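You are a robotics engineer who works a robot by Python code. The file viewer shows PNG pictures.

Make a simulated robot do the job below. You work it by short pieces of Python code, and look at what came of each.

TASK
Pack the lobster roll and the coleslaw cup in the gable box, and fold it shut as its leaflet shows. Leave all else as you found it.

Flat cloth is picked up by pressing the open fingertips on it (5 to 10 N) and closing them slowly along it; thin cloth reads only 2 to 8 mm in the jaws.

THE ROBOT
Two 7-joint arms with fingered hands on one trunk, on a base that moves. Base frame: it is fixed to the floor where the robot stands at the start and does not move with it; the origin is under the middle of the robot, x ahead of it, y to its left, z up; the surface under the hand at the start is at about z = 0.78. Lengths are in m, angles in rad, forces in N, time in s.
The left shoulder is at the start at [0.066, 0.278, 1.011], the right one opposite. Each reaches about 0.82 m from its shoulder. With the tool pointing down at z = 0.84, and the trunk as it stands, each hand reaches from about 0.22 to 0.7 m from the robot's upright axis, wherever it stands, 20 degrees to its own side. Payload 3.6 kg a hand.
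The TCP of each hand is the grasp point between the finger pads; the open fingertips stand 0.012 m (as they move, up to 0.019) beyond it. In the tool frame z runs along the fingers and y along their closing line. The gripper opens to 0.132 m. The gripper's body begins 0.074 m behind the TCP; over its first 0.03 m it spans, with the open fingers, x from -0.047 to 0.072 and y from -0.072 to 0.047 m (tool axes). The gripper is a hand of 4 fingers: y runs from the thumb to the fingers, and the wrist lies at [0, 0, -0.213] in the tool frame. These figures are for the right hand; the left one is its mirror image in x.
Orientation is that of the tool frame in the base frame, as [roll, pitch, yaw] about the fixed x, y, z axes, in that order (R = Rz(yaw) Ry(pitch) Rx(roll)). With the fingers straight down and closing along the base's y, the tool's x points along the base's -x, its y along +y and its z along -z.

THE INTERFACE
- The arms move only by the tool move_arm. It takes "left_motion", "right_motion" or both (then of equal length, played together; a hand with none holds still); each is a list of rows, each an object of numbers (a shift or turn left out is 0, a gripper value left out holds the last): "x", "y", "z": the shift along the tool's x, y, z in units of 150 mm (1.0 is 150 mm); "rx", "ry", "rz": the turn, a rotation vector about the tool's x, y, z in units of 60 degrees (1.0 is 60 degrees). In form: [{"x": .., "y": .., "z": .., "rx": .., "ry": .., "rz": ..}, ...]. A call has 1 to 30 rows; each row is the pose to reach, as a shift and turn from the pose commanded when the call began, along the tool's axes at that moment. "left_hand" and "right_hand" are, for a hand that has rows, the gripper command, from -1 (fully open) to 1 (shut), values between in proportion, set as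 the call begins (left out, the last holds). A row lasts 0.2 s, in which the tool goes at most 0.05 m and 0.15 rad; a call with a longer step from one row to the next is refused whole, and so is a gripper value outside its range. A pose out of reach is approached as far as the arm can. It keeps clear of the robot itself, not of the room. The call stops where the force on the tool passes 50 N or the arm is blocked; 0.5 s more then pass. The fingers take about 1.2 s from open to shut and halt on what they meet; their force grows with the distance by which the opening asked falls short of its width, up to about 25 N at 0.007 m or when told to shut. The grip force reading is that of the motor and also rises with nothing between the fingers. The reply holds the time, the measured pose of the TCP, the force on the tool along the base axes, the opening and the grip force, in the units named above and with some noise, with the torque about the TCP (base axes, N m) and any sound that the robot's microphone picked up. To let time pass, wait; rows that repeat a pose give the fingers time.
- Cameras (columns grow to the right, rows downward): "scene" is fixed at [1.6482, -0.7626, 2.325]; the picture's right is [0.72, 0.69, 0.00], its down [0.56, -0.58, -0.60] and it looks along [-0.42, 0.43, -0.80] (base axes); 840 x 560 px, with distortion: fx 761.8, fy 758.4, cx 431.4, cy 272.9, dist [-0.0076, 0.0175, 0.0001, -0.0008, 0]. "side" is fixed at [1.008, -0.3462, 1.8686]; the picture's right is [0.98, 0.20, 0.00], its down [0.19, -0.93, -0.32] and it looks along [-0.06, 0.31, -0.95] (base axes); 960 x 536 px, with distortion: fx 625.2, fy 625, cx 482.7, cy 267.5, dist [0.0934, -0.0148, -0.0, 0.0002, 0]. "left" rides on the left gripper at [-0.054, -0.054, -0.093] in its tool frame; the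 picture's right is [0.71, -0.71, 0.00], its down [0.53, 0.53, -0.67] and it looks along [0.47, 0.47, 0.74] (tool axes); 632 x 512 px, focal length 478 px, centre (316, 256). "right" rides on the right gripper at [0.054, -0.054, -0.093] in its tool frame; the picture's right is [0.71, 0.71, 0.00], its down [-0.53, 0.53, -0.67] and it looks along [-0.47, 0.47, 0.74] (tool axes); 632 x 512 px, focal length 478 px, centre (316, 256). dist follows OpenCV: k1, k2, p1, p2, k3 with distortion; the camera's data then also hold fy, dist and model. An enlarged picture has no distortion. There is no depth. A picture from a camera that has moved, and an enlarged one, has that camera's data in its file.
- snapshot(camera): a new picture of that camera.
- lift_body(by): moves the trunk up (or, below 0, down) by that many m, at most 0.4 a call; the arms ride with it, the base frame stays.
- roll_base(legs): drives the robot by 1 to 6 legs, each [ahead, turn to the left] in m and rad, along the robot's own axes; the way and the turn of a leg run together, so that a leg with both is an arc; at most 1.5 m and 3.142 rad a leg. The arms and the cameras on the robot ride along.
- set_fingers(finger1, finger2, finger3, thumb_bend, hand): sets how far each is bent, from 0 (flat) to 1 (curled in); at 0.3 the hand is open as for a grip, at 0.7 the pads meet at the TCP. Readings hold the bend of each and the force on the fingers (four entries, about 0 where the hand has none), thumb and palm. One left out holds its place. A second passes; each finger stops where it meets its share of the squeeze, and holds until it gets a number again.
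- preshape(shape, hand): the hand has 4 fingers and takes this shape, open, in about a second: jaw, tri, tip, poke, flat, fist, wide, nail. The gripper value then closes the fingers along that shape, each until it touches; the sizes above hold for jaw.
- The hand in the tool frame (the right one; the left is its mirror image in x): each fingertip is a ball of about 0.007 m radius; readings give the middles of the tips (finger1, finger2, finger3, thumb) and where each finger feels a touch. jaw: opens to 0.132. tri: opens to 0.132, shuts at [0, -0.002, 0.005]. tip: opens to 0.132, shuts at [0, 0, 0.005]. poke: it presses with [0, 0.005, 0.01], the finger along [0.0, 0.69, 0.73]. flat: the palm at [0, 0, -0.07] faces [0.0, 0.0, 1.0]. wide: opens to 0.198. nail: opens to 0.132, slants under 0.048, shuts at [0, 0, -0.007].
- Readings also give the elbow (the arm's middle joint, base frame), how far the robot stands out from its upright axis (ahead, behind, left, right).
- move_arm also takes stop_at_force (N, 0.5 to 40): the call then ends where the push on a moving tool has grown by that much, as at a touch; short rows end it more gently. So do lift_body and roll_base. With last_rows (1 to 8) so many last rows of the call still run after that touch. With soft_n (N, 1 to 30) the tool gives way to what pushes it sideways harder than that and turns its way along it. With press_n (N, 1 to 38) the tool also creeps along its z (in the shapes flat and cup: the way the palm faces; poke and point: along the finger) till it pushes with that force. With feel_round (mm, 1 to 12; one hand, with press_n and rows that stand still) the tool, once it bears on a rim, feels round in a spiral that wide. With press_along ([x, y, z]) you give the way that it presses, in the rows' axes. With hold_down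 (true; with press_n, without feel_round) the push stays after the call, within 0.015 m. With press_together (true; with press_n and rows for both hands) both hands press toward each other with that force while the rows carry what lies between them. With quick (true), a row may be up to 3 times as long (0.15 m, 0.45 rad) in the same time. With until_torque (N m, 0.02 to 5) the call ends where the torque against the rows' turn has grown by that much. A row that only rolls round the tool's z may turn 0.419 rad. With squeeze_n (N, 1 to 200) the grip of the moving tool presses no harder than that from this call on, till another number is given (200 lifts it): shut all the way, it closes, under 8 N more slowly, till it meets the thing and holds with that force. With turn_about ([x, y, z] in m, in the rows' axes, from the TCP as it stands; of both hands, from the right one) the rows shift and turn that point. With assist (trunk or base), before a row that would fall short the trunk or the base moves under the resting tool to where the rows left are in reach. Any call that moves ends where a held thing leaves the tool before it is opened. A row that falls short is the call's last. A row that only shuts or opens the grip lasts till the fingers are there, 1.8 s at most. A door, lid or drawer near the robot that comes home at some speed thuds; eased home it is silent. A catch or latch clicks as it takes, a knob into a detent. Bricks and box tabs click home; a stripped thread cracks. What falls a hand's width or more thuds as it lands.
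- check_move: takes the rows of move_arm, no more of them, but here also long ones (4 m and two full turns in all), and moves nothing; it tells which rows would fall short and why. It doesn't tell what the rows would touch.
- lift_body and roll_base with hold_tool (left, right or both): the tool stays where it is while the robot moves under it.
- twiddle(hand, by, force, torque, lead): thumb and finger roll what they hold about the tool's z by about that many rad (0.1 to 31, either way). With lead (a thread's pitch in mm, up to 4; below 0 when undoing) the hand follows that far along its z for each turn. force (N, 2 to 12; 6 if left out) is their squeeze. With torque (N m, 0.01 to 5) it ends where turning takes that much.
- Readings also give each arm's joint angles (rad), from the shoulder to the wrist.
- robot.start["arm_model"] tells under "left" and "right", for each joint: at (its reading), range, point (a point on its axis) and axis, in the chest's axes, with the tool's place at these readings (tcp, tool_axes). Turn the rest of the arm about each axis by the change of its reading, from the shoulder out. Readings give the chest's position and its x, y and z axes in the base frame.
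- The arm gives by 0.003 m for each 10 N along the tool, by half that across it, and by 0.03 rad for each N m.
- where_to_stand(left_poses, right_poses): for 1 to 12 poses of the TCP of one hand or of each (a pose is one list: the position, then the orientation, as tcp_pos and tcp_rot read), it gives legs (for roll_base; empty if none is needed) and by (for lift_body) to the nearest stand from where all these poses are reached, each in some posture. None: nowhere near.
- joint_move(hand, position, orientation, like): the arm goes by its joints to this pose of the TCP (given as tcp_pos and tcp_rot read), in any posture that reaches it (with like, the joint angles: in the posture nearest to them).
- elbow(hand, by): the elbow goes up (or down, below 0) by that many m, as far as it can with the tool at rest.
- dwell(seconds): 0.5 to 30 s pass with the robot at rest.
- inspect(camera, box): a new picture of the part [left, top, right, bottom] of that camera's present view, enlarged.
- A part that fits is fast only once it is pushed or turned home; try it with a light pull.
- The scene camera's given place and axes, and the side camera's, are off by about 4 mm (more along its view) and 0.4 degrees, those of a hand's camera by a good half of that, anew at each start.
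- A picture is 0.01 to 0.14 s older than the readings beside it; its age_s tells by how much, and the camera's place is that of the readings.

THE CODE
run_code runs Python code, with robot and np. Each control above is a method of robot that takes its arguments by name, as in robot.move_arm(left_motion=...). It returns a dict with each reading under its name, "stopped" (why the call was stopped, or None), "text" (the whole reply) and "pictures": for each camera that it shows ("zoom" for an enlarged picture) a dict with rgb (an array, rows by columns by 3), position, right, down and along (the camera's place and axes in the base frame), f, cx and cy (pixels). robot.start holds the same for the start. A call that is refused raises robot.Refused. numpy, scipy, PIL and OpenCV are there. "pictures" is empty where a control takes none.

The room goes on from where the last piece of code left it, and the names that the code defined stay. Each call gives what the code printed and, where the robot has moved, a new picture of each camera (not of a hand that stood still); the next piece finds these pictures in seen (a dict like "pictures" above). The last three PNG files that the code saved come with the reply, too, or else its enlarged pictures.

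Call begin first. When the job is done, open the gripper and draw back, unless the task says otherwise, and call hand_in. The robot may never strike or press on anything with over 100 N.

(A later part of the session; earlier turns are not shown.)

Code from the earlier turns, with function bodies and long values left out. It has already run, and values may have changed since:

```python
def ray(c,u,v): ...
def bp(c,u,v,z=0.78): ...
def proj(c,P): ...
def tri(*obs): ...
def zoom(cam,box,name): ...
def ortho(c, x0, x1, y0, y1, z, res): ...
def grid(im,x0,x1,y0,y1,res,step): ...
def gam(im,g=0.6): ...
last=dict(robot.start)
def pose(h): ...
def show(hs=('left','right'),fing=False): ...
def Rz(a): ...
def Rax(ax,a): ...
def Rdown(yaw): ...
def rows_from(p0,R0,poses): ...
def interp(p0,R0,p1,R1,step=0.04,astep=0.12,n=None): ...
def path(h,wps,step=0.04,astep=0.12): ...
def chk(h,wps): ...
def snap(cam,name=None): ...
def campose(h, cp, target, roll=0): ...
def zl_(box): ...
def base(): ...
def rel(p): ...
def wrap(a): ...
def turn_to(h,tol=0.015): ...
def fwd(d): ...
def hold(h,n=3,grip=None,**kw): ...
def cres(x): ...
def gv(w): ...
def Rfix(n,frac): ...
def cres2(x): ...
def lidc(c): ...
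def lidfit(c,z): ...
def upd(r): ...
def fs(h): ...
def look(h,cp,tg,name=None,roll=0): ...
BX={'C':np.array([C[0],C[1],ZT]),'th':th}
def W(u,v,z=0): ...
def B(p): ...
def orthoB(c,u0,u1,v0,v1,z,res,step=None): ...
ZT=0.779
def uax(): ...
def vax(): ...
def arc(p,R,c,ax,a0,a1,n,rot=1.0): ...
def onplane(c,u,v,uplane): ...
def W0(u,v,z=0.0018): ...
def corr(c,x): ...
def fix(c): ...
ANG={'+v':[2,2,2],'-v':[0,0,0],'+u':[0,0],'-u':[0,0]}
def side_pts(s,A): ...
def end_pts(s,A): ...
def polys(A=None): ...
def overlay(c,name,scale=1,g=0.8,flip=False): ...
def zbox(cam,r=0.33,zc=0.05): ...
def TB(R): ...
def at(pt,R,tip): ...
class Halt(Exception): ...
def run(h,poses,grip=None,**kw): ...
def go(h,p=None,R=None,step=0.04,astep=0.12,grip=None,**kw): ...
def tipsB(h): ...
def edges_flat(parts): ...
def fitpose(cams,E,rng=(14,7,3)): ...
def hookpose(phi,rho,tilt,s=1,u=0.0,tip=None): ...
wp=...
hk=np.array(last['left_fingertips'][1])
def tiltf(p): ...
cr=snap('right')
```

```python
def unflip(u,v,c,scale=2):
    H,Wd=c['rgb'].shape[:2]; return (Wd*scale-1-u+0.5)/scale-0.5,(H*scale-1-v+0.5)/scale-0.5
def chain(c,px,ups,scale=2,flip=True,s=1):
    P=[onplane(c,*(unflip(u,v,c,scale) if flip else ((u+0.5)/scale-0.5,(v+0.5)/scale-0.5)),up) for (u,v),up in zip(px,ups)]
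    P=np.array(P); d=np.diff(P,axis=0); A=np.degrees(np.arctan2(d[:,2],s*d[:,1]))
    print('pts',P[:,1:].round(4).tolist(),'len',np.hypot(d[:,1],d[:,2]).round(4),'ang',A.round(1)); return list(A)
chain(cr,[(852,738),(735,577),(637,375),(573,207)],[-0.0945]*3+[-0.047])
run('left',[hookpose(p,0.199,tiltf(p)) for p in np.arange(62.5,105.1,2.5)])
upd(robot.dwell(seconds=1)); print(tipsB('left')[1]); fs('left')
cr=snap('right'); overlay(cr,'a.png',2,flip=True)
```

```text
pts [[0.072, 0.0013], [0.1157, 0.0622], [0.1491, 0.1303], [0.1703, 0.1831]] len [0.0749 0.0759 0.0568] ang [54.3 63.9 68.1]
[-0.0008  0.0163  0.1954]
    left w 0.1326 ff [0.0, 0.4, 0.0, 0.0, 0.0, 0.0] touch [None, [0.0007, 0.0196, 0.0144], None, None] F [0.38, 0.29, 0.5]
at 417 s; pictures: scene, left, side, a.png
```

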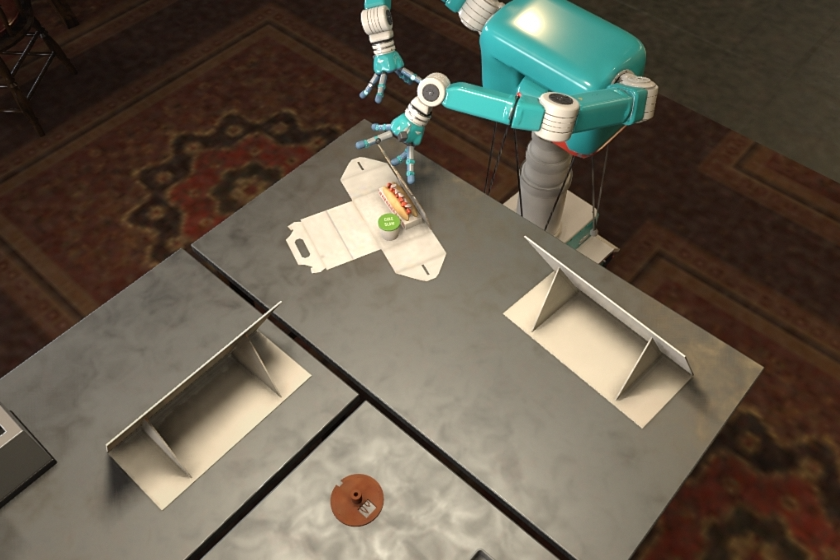

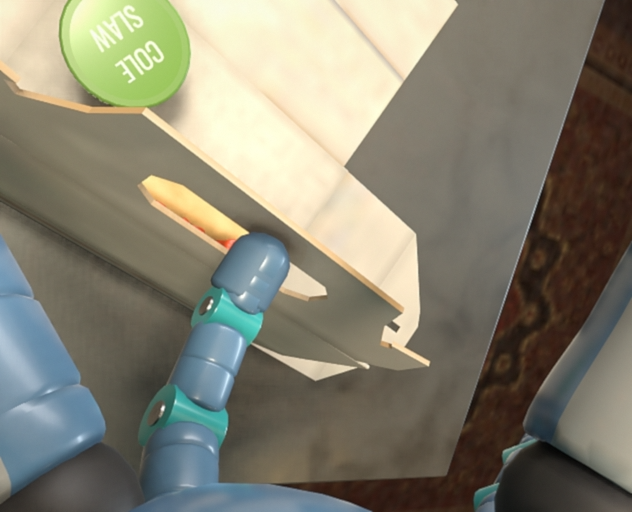

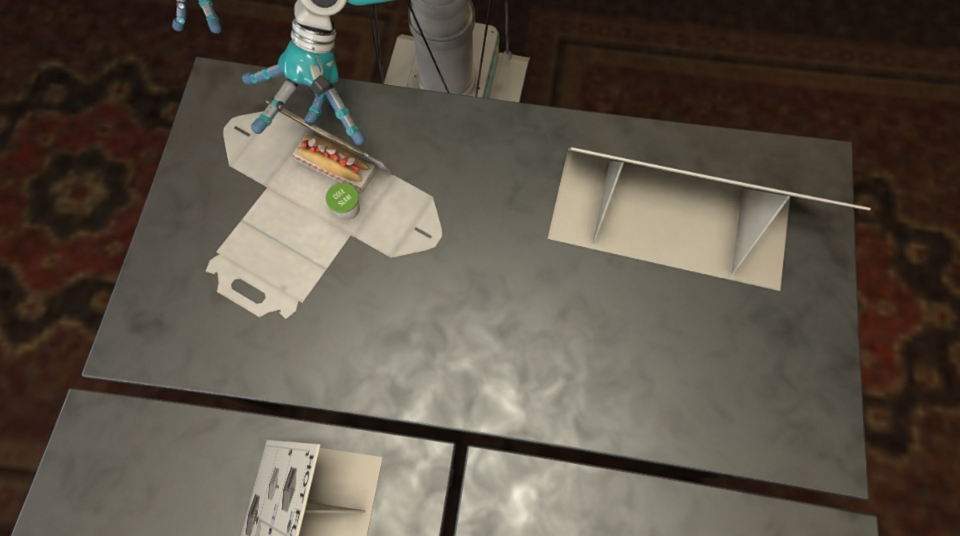

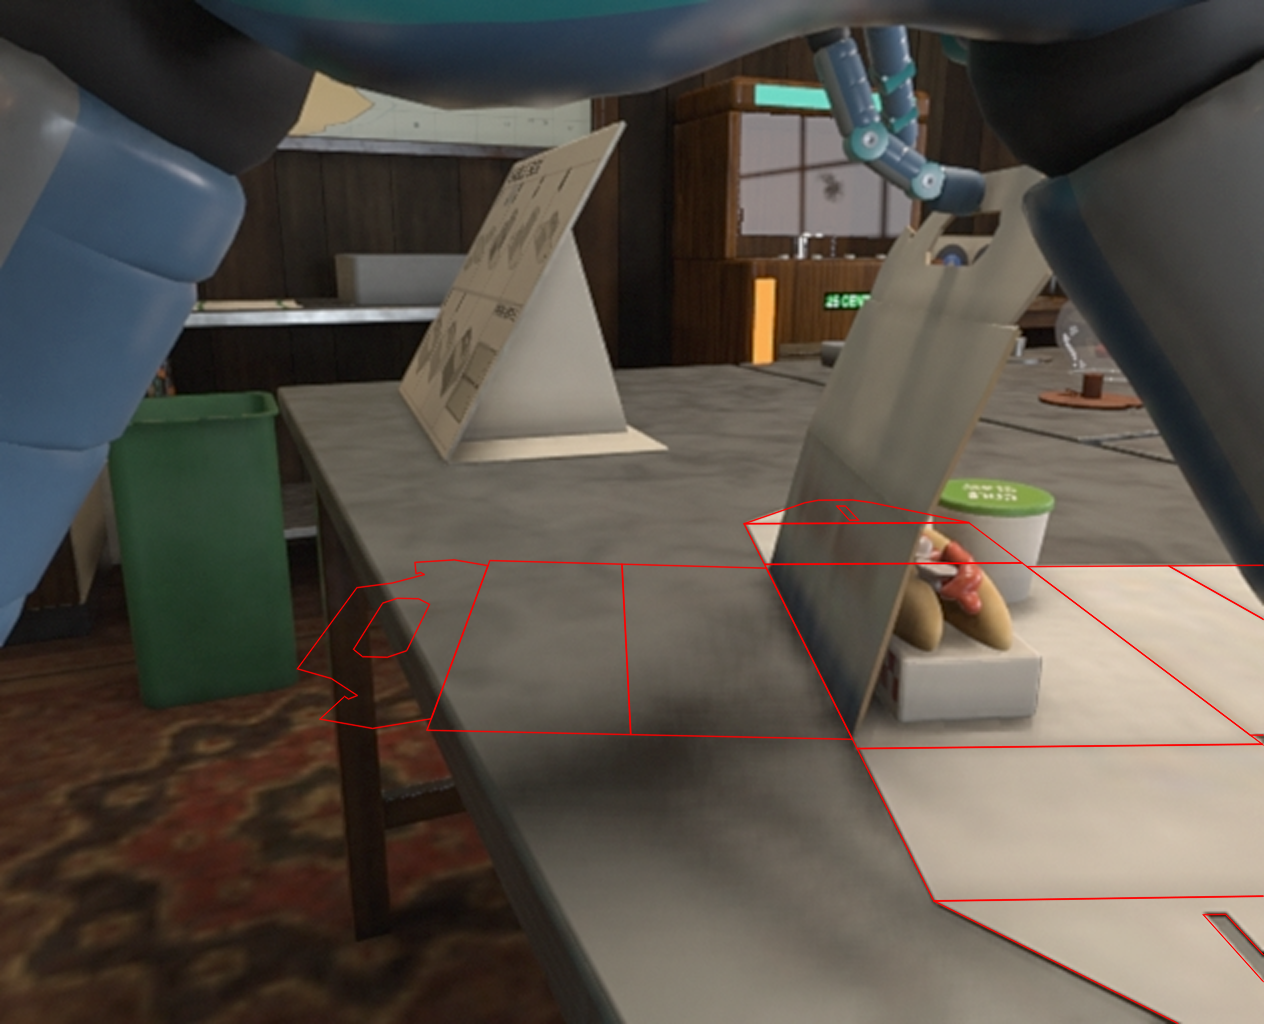

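```python
chain(cr,[(857,738),(922,528),(1018,327)],[-0.0945]*3)
run('left',[hookpose(p,0.199,tiltf(p)) for p in np.arange(107,112.1,1)])
upd(robot.dwell(seconds=2)); fs('left'); cr=snap('right'); overlay(cr,'a.png',2,flip=True)
run('left',[hookpose(p,0.2,tiltf(p)) for p in np.arange(110,59,-2.5)])
upd(robot.dwell(seconds=2)); fs('left'); cr2=snap('right'); overlay(cr2,'b.png',2,flip=True)
```

```text
pts [[0.0702, 0.0013], [0.0534, 0.0791], [0.0283, 0.1454]] len [0.0796 0.0709] ang [102.2 110.8]
    left w 0.1326 ff [0.0, 0.4, 0.0, 0.0, 0.1, 0.0] touch [None, [0.001, 0.019, 0.0142], None, None] F [0.02, 0.15, 0.2]
    left w 0.1326 ff [0.0, 0.1, 0.0, 0.2, 0.0, 0.1] touch None F [-0.02, -0.07, -0.09]
at 427 s; pictures: scene, left, side, a.png, b.png
```

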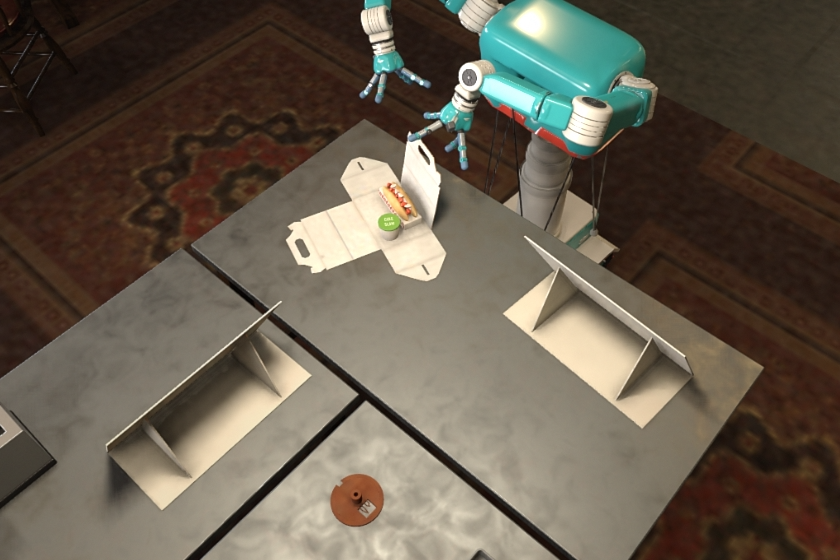

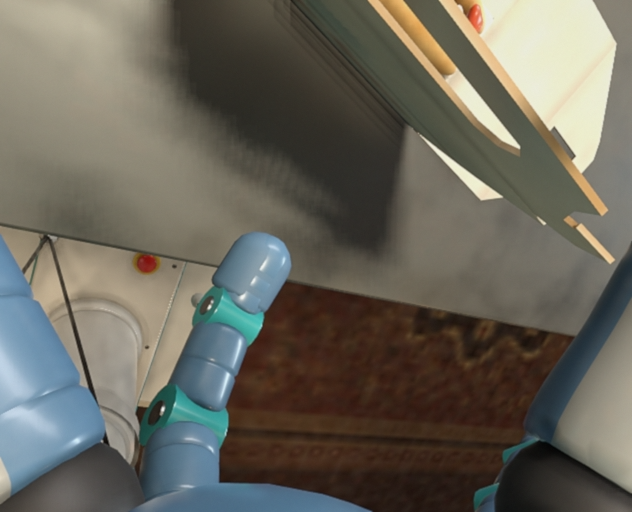

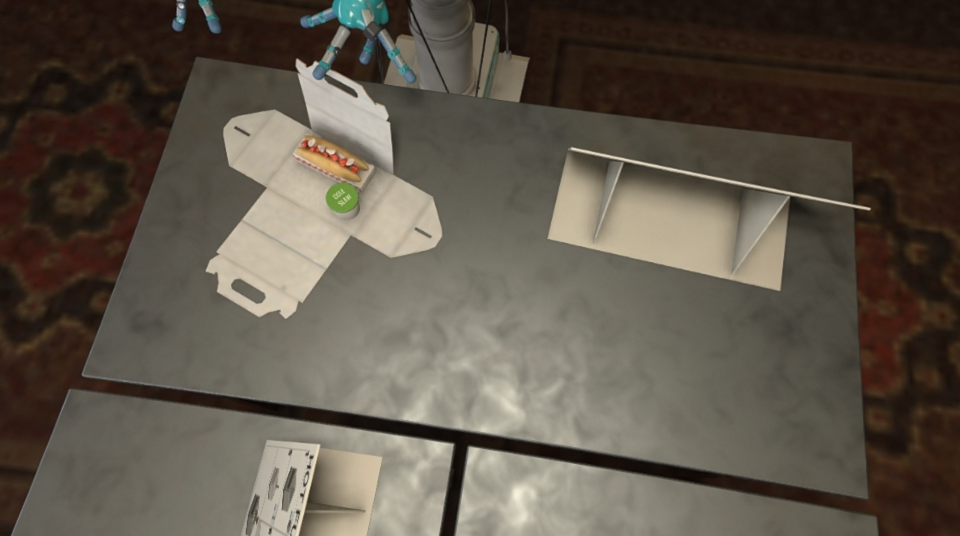

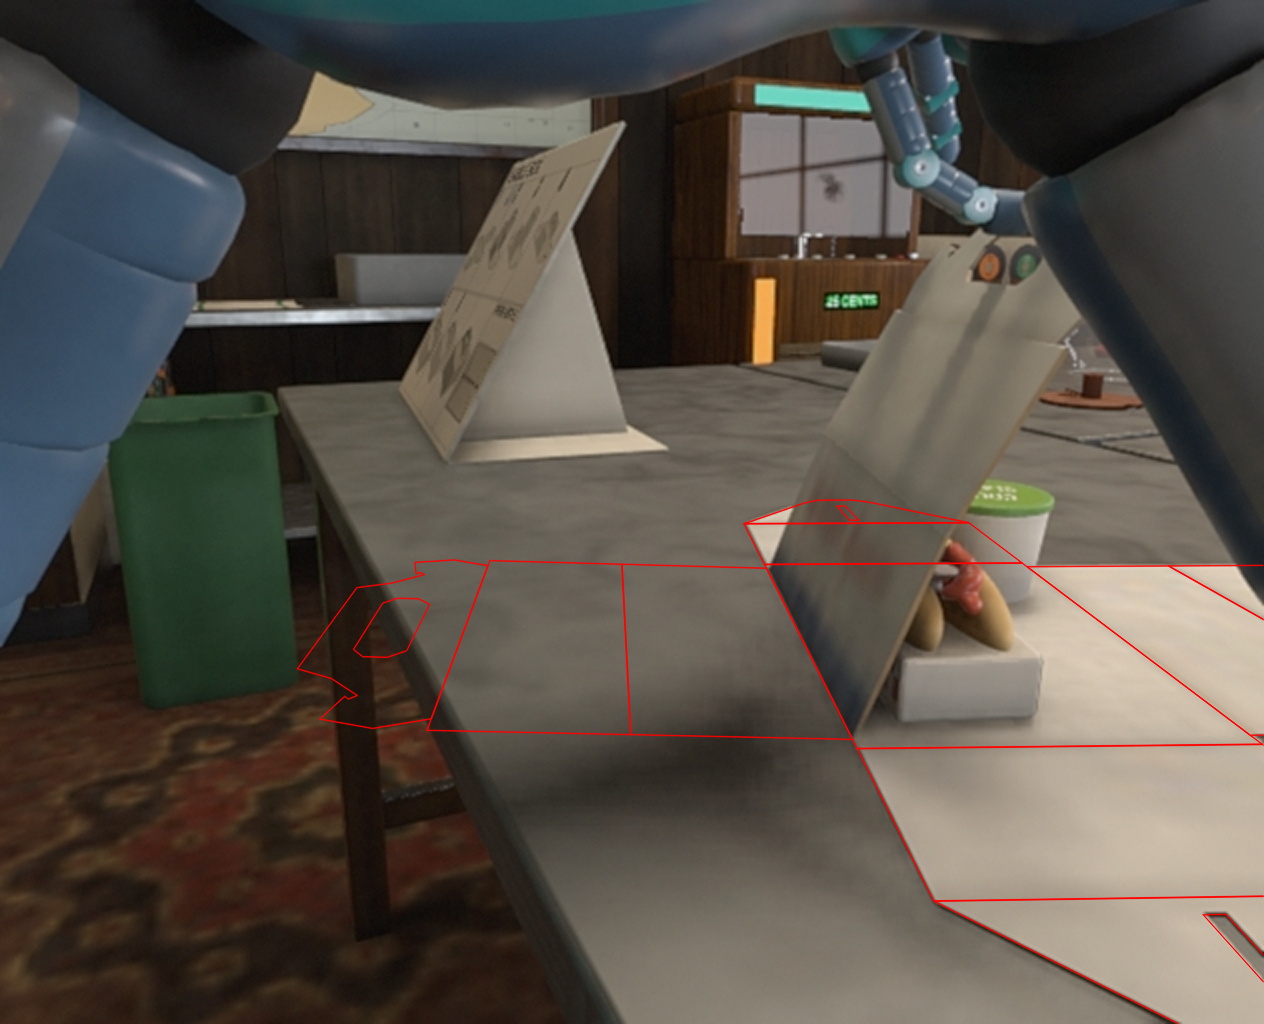

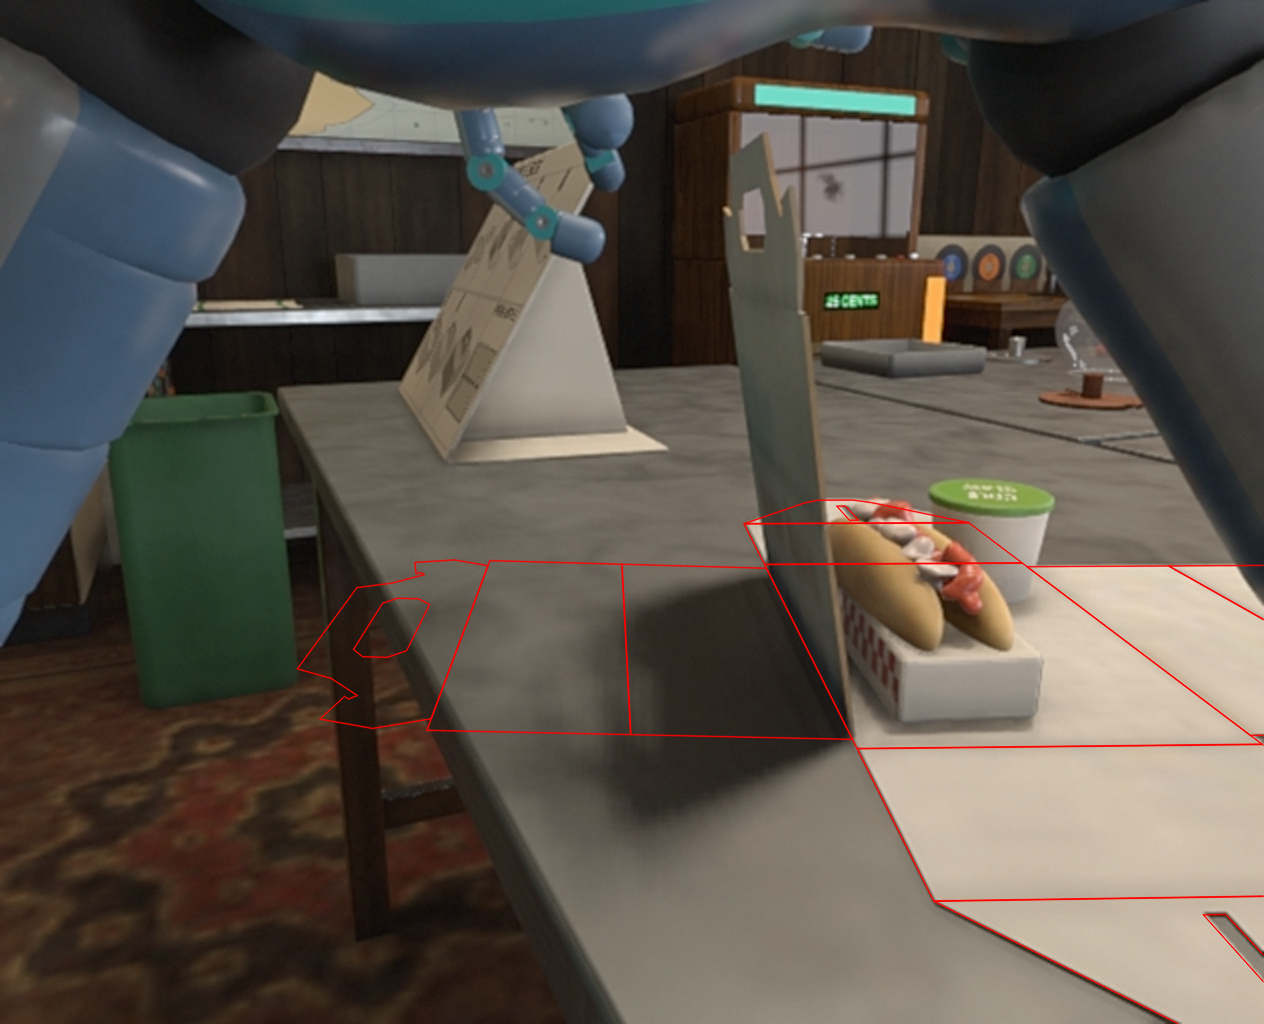

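```python
chain(cr,[(857,738),(950,532),(1064,345)],[-0.0945]*3)
ANG['+v']=chain(cr2,[(852,738),(826,522),(806,315),(765,134)],[-0.0945]*3+[-0.047])
```

```text
pts [[0.0702, 0.0013], [0.0439, 0.0777], [0.0129, 0.1398]] len [0.0808 0.0694] ang [109.1 116.5]
pts [[0.072, 0.0014], [0.0859, 0.0814], [0.0961, 0.1491], [0.1037, 0.2074]] len [0.0812 0.0685 0.0588] ang [80.2 81.4 82.6]
at 427 s; pictures: none, as the robot has not moved
```

```python
p,R=pose('left'); go('left',p+[0.03,0.03,0.05],step=0.02)
go('left',[0.93,0.42,1.08],Rdown(-np.pi/2))
go('right',[0.38,0.36,1.02],Rdown(-np.pi/2))
upd(robot.preshape(shape='jaw',hand='right')); upd(robot.preshape(shape='jaw',hand='left'))
fwd(base()[1]-0.578); show()
zs=zbox('side'); zs2=zbox('scene'); fitpose([zs,zs2],edges_flat(['+u','-u','-v']))
def tiltR(az,t):  # finger2 lowest, on the side toward azimuth az; wrist leans toward az
    R=Rdown(az-np.pi/2); return Rax([np.cos(az-np.pi/2),np.sin(az-np.pi/2),0],-np.radians(t))@R
t2=np.array([0,0.073,0.005])
h0=W(-0.015,-0.254,0.007); ax0=W(0.0,0.03); print(h0,ax0)
def crank(a): return ax0+Rz(np.radians(a))@(h0-ax0)
for t in (35,45):
    Rk=tiltR(np.radians(100),t)
    chk('right',[(at(h0+[0,0,0.08],Rk,t2),Rk),(at(h0,Rk,t2),Rk)]+[(at(crank(a),Rk,t2),Rk) for a in (-20,-40,-60,-70)]+[(at(crank(-70)+[-0.11,0,0],Rk,t2),Rk)])
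```

```text
t 435.9 stopped None base [0.6785, 0.5804, -1.583] chest [0.6763, 0.5552, 1.0049]
  left p [0.9274, 0.232, 1.0804] rot [-3.136, 0.003, 1.563] F [0.1, -0.2, -0.3] w 0.1314 gf 0.0 elb [1.1692, 0.3409, 1.1756]
  right p [0.377, 0.1743, 1.0207] rot [3.139, 0.002, 1.563] F [0.2, 0.5, -0.3] w 0.1312 gf 0.0 elb [0.1876, 0.3943, 1.2286]
fit [ 0.6192  0.1302 -0.3315] d [-0. -0. -0.] inl 297 of 297
[ 0.5224 -0.1051  0.786 ] [0.629  0.1585 0.779 ]
every row is in reach
right fingertips at the last pose, as now bent (base frame): [[0.173, 0.097, 0.827], [0.234, 0.169, 0.785], [0.317, 0.122, 0.827], [0.255, 0.051, 0.869]]
every row is in reach
right fingertips at the last pose, as now bent (base frame): [[0.172, 0.105, 0.837], [0.234, 0.169, 0.785], [0.315, 0.13, 0.837], [0.252, 0.067, 0.888]]
at 436 s; pictures: scene, right, left, side, 373_zoom.png, 374_zoom.png
```

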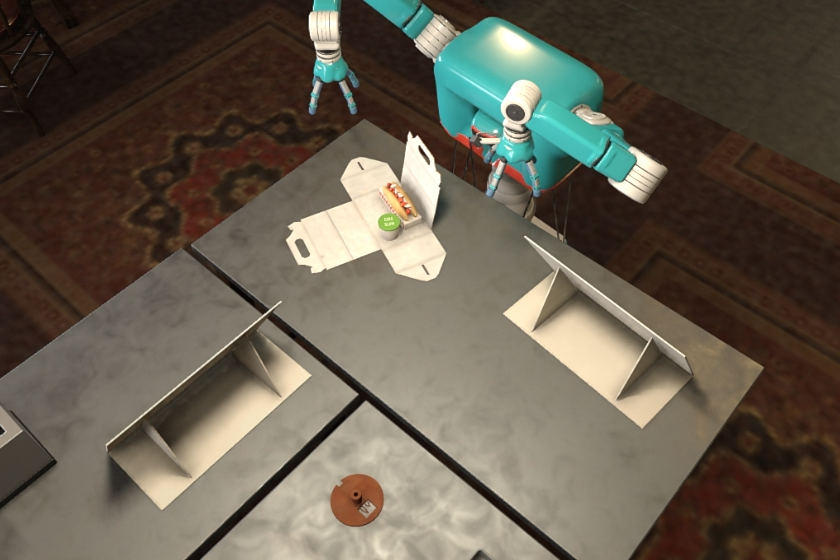

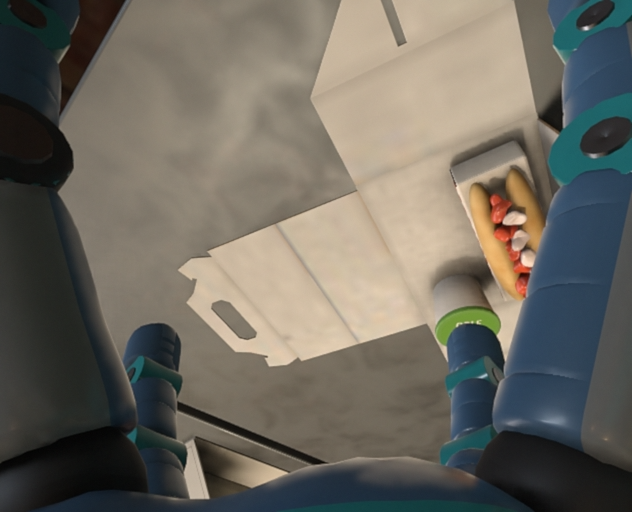

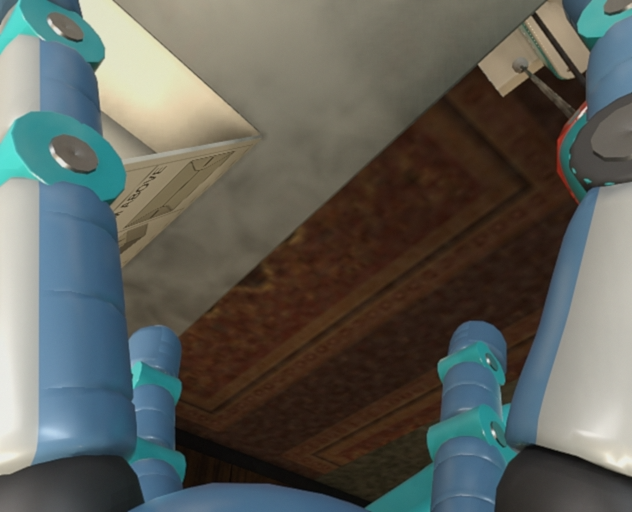

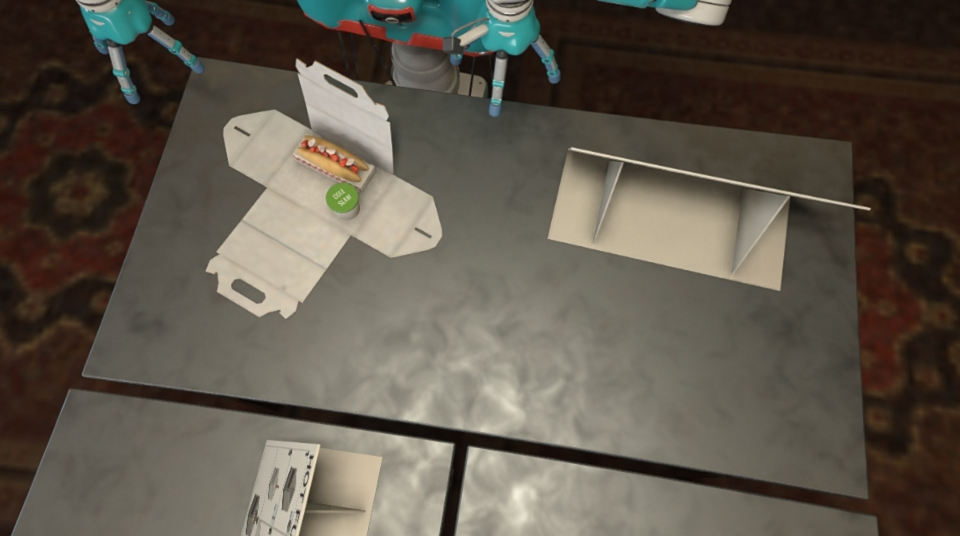

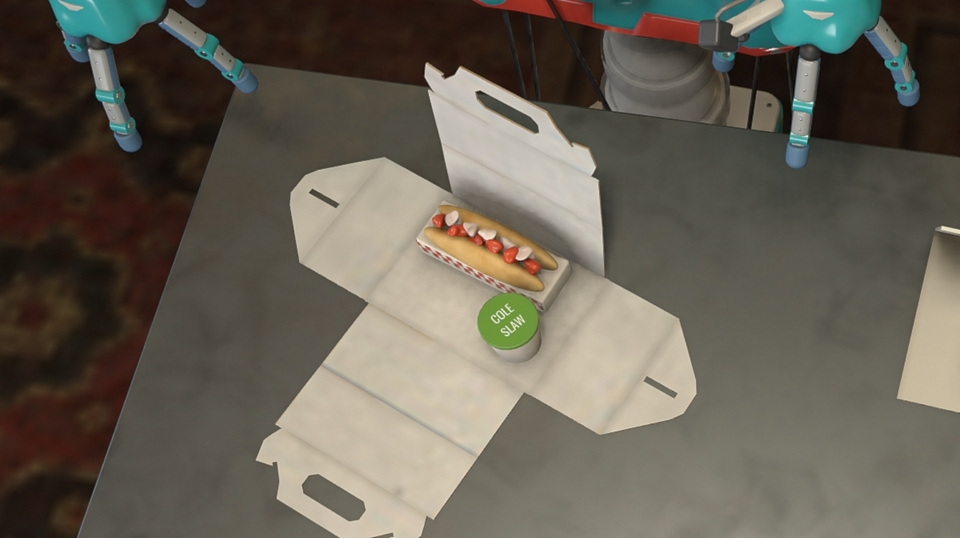

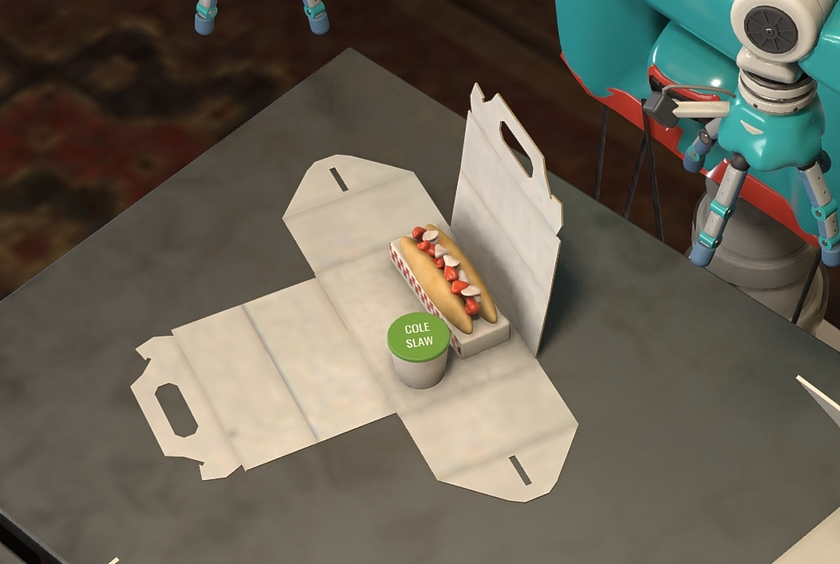

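```python
upd(robot.preshape(shape='wide',hand='right')); hold('right',3,grip=gv(0.132*0.86))
t2=np.array(last['right_fingertips'][1]); print(t2)
Rk=tiltR(np.radians(100),32)
go('right',at(h0+[-0.05,0.1,0.14],Rk,t2),Rk)
go('right',at(h0+[0,0,0.03],Rk,t2),Rk,step=0.02); show('right'); print(tipsB('right'))
go('right',at(h0+[0,0,0.008],Rk,t2),Rk,step=0.008); print(tipsB('right')[1])
r=go('right',at(h0+[0,0,-0.006],Rk,t2),Rk,step=0.0015,stop_at_force=1.5); print(tipsB('right')[1]); fs('right')
z=zoom('scene',[265,200,365,290],'a.png')
```

```text
[ 0.      0.0925 -0.0073]
off by 0.0041
t 444.4 stopped None base [0.6785, 0.5804, -1.583] chest [0.6772, 0.5558, 1.0075]
  right p [0.5353, -0.1857, 0.8588] rot [-2.585, 0.001, -2.972] F [0.0, -0.3, -0.4] w 0.1681 gf 0.1 elb [0.457, 0.2093, 1.0368]
[[-0.059  -0.3676  0.0865]
 [-0.0161 -0.2537  0.0371]
 [ 0.1018 -0.2787  0.0849]
 [ 0.0586 -0.3911  0.1354]]
[-0.0168 -0.2544  0.0156]
STOPPED stopped in row 9 (right hand): the force on the tool changed by as much as was asked; the commanded pose now l
[-0.0142 -0.2533  0.0076]
    right w 0.1681 ff [0.0, 0.1, 0.0, 0.0, 0.0, 0.0] touch None F [1.0, 0.5, -0.7]
at 448 s; pictures: scene, right, side, a.png
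```

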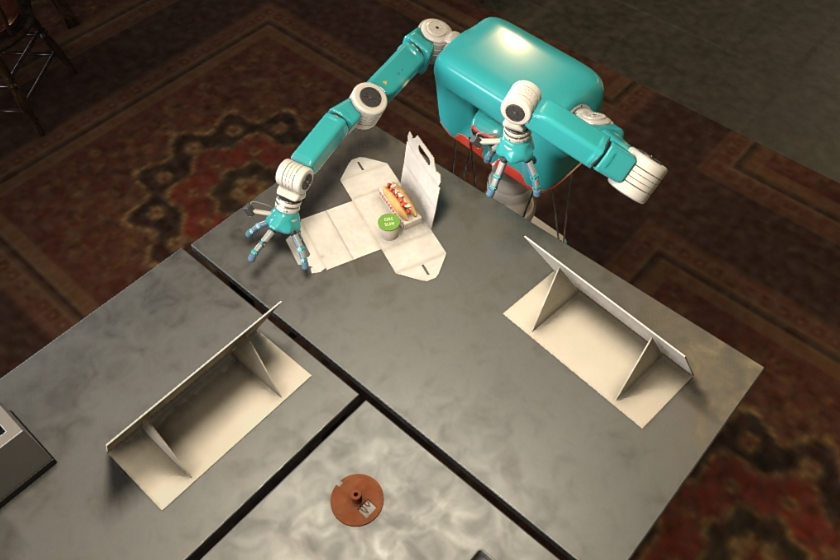

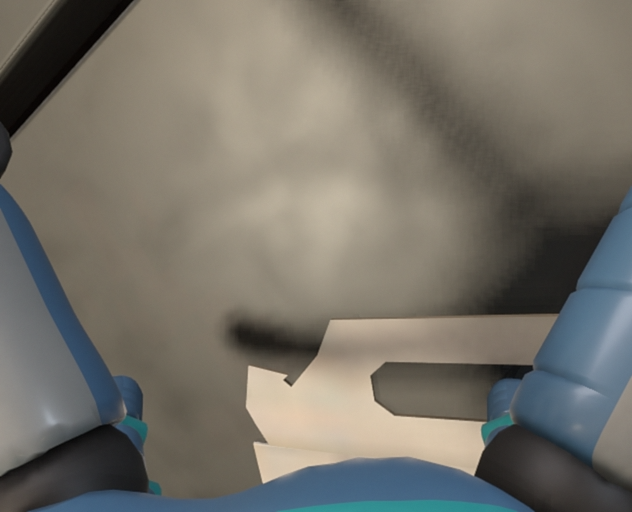

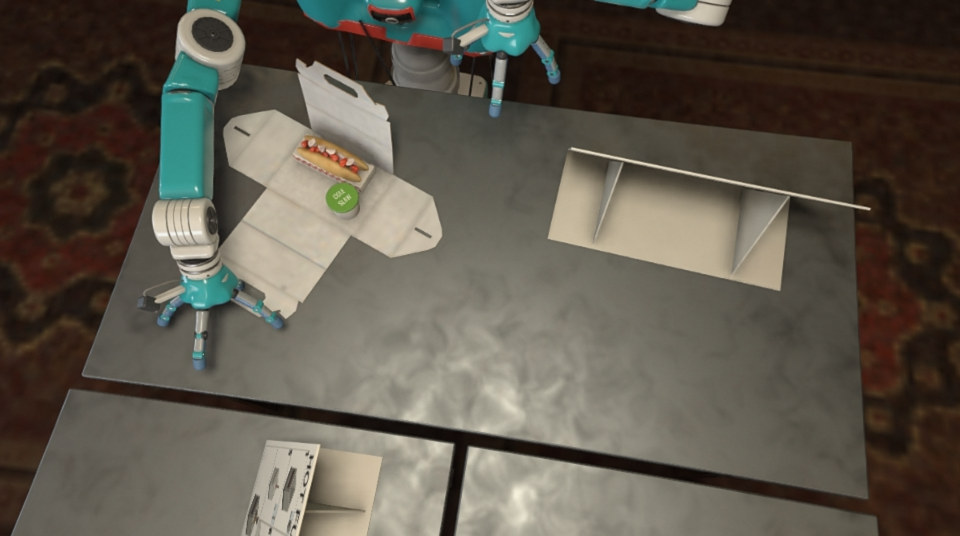

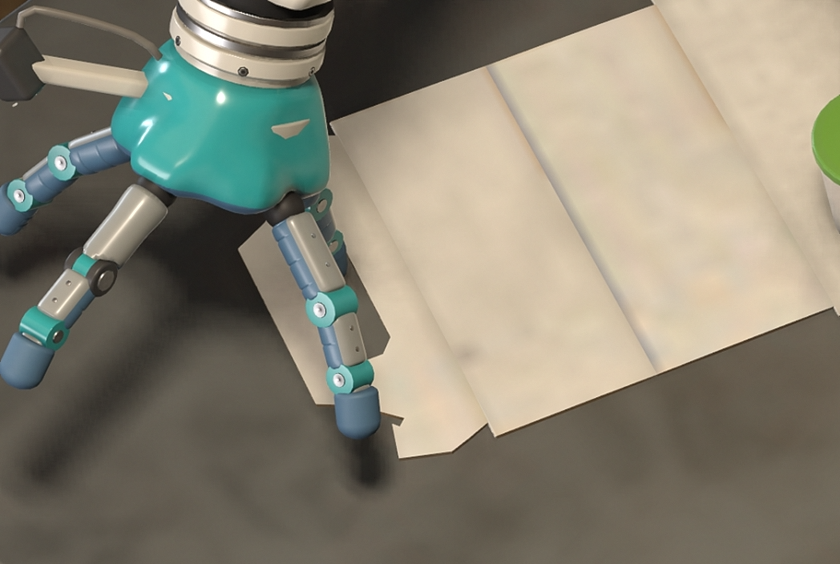

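```python
def dn(h): return [float(x) for x in pose(h)[1].T@np.array([0,0,-1.])]
h0[2]=ZT+0.0075
run('right',[(at(crank(a),Rk,t2),Rk) for a in np.arange(0,-22.1,-1.0)],press_n=3,press_along=dn('right')); print(tipsB('right')[1]); fs('right')
def rotBX(a,c):
    BX['C']=c+Rz(a)@(BX['C']-c); BX['th']+=a
rotBX(np.radians(-19),ax0)
zs=zbox('side'); zs2=zbox('scene'); fitpose([zs,zs2],edges_flat(['+u','-u','-v']),rng=(25,14,7,3))
overlay(zs,'a.png'); overlay(zs2,'b.png'); print(tipsB('right')[1])
```

```text
[-0.0151 -0.2553  0.0062]
    right w 0.1681 ff [0.1, 2.7, 0.0, 0.0, 0.0, 0.1] touch [None, [-0.0013, 0.099, -0.0043], None, None] F [1.8, 0.2, 3.2]
fit [ 0.583   0.1401 -0.6016] d [-0.0276  0.0052  0.0615] inl 26 of 54
[ 0.0891 -0.2377  0.0062]
at 449 s; pictures: scene, side, a.png, b.png
```

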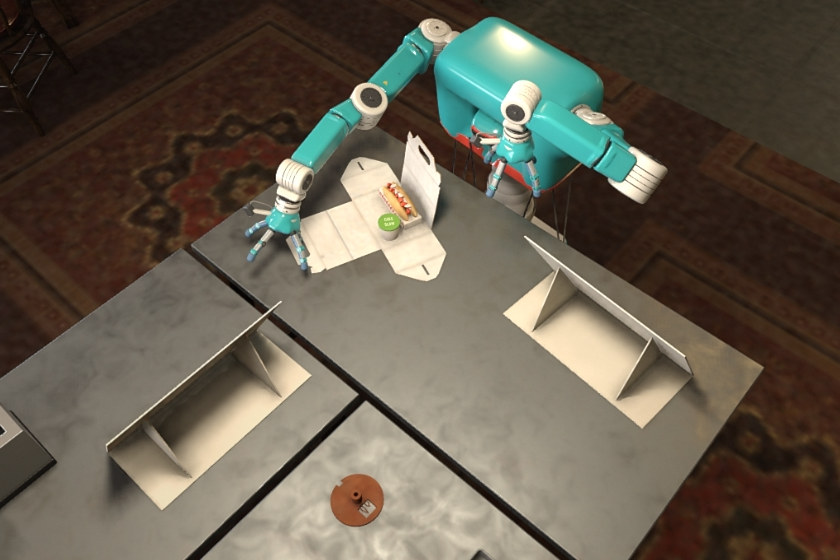

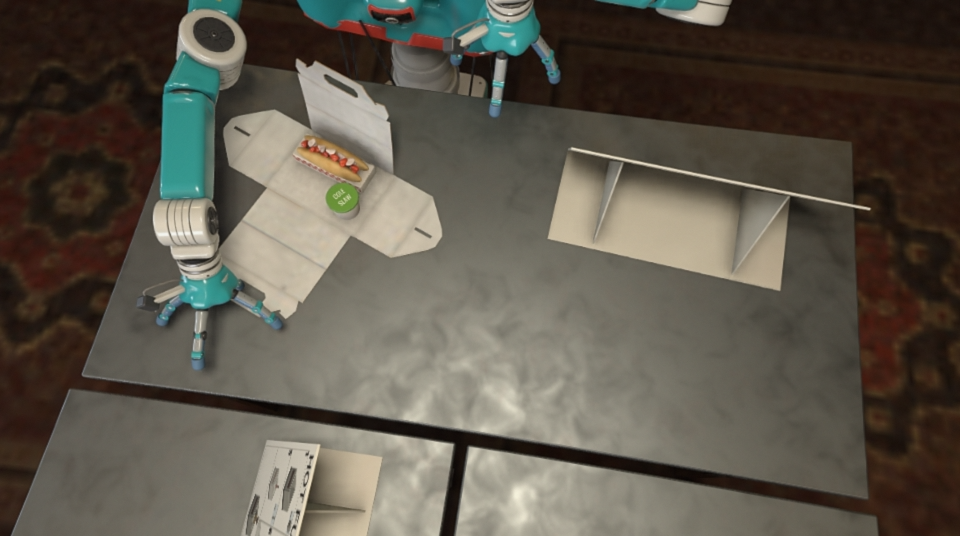

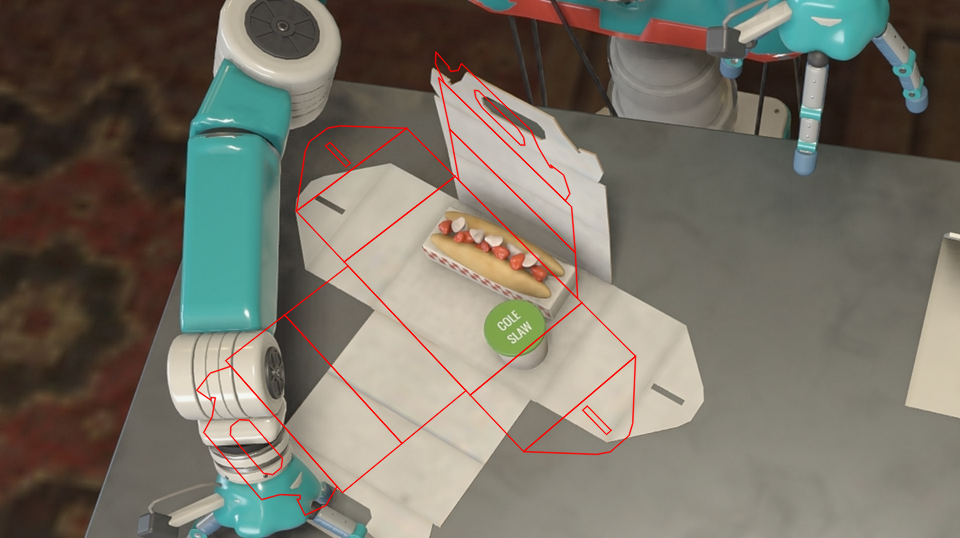

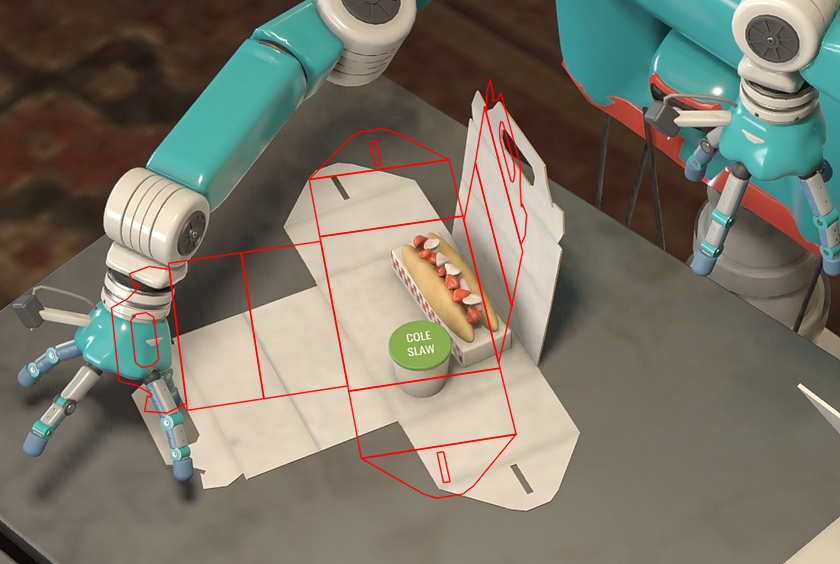

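```python
print(last['text'][:1800])
BX['C']=np.array([0.6192,0.1302,ZT]); BX['th']=-0.3315
```

```text
time_s: 448.7
left_tcp_pos: [0.9279, 0.2317, 1.0792]
left_tcp_rot: [-3.136, 0.003, 1.563]
left_contact_force: [0.4, 0.4, -0.4]
left_moment: [0.0, -0.01, 0.03]
left_grip_width: 0.1314
left_grip_force: 0.0
left_shape: jaw
left_bend: [0.28, 0.3, 0.28, 0.29]
left_finger forces: [0.1, 0.1, 0.0, 0.0, 0.1, 0.1]
left_fingertips: [[-0.0726, 0.0005, 0.0064], [0.0005, 0.0734, 0.005], [0.0729, 0.0001, 0.0075], [0.0005, -0.073, 0.005]]
left_joint angles: [2.033, 1.36, -1.077, 1.953, -0.89, 1.929, -0.346]
left_elbow: [1.1682, 0.3426, 1.1751]
right_tcp_pos: [0.535, -0.1874, 0.8279]
right_tcp_rot: [-2.582, -0.005, -2.975]
right_contact_force: [1.8, 0.2, 3.2]
right_moment: [0.25, 0.0, -0.1]
right_grip_width: 0.1681
right_grip_force: 0.1
right_shape: wide
right_bend: [0.11, 0.1, 0.12, 0.05]
right_finger forces: [0.1, 2.7, 0.0, 0.0, 0.0, 0.1]
right_fingertips: [[0.0923, -0.001, -0.0074], [-0.0007, 0.0923, -0.0074], [-0.0914, 0.0006, -0.0063], [0.0004, -0.0922, -0.0081]]
right_touch: [-, [-0.0013, 0.099, -0.0043], -, -]
right_joint angles: [1.733, 0.222, -1.752, 0.197, 1.963, -0.948, -2.993]
right_elbow: [0.461, 0.2081, 1.0192]
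right hand out of reach, approached as far as the arm can: row 2 (row 2: joint 7 at its end (1 is at the shoulder); short by 0.004 m and 0.0 rad)
right joints allow a turn about the tool's z of: [5.934, 0.0]
trunk travel left (down, up): [-0.282, 0.394]
robot x, y, heading: [0.6785, 0.5804, -1.583]
stands out: [0.85, 0.253, 0.56, 0.348]
chest position: [0.6762, 0.554, 1.0047]
chest axes: [[-0.011, -0.9939, -0.1101], [0.9999, -0.0111, -0.0001], [-0.0011, -0.1101, 0.9939]]
at 449 s; pictures: none, as the robot has not moved
```

```python
def ck(a,daz=0):
    R=tiltR(np.radians(100+0.7*a+daz),32); return at(crank(a),R,t2),R
poses=[ck(0,d) for d in (-3,-6,-9,-12)]+[ck(a,-12) for a in np.arange(-1,-22.1,-1.0)]
r=run('right',poses,press_n=3,press_along=dn('right')); print([l for l in r['text'].split('\n') if 'reach' in l or 'allow' in l]); print(tipsB('right')[1]); fs('right')
pt=pose('right')[0]+pose('right')[1]@t2
a_=np.degrees(wrap(np.arctan2(*(pt-ax0)[[1,0]])-np.arctan2(*(h0-ax0)[[1,0]]))); print(a_)
rotBX(np.radians(a_+3),ax0)
zs=zbox('side'); zs2=zbox('scene'); fitpose([zs,zs2],edges_flat(['+u','-u','-v']),rng=(25,14,7,3))
overlay(zs,'a.png'); overlay(zs2,'b.png'); print(tipsB('right')[1])
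```

```text
["right joints allow a turn about the tool's z of: [5.061, -1.047]"]
[-0.1213 -0.2302  0.0075]
    right w 0.1678 ff [0.1, 4.9, 0.0, 0.1, 0.1, 0.0] touch [None, [0.0012, 0.0971, -0.0036], None, None] F [0.8, -1.5, 3.8]
-22.145532861242263
fit [ 0.6012  0.1442 -0.6147] d [-0.0092  0.0092  0.0509] inl 298 of 303
[-0.0294 -0.256   0.0075]
at 454 s; pictures: scene, right, side, a.png, b.png
```

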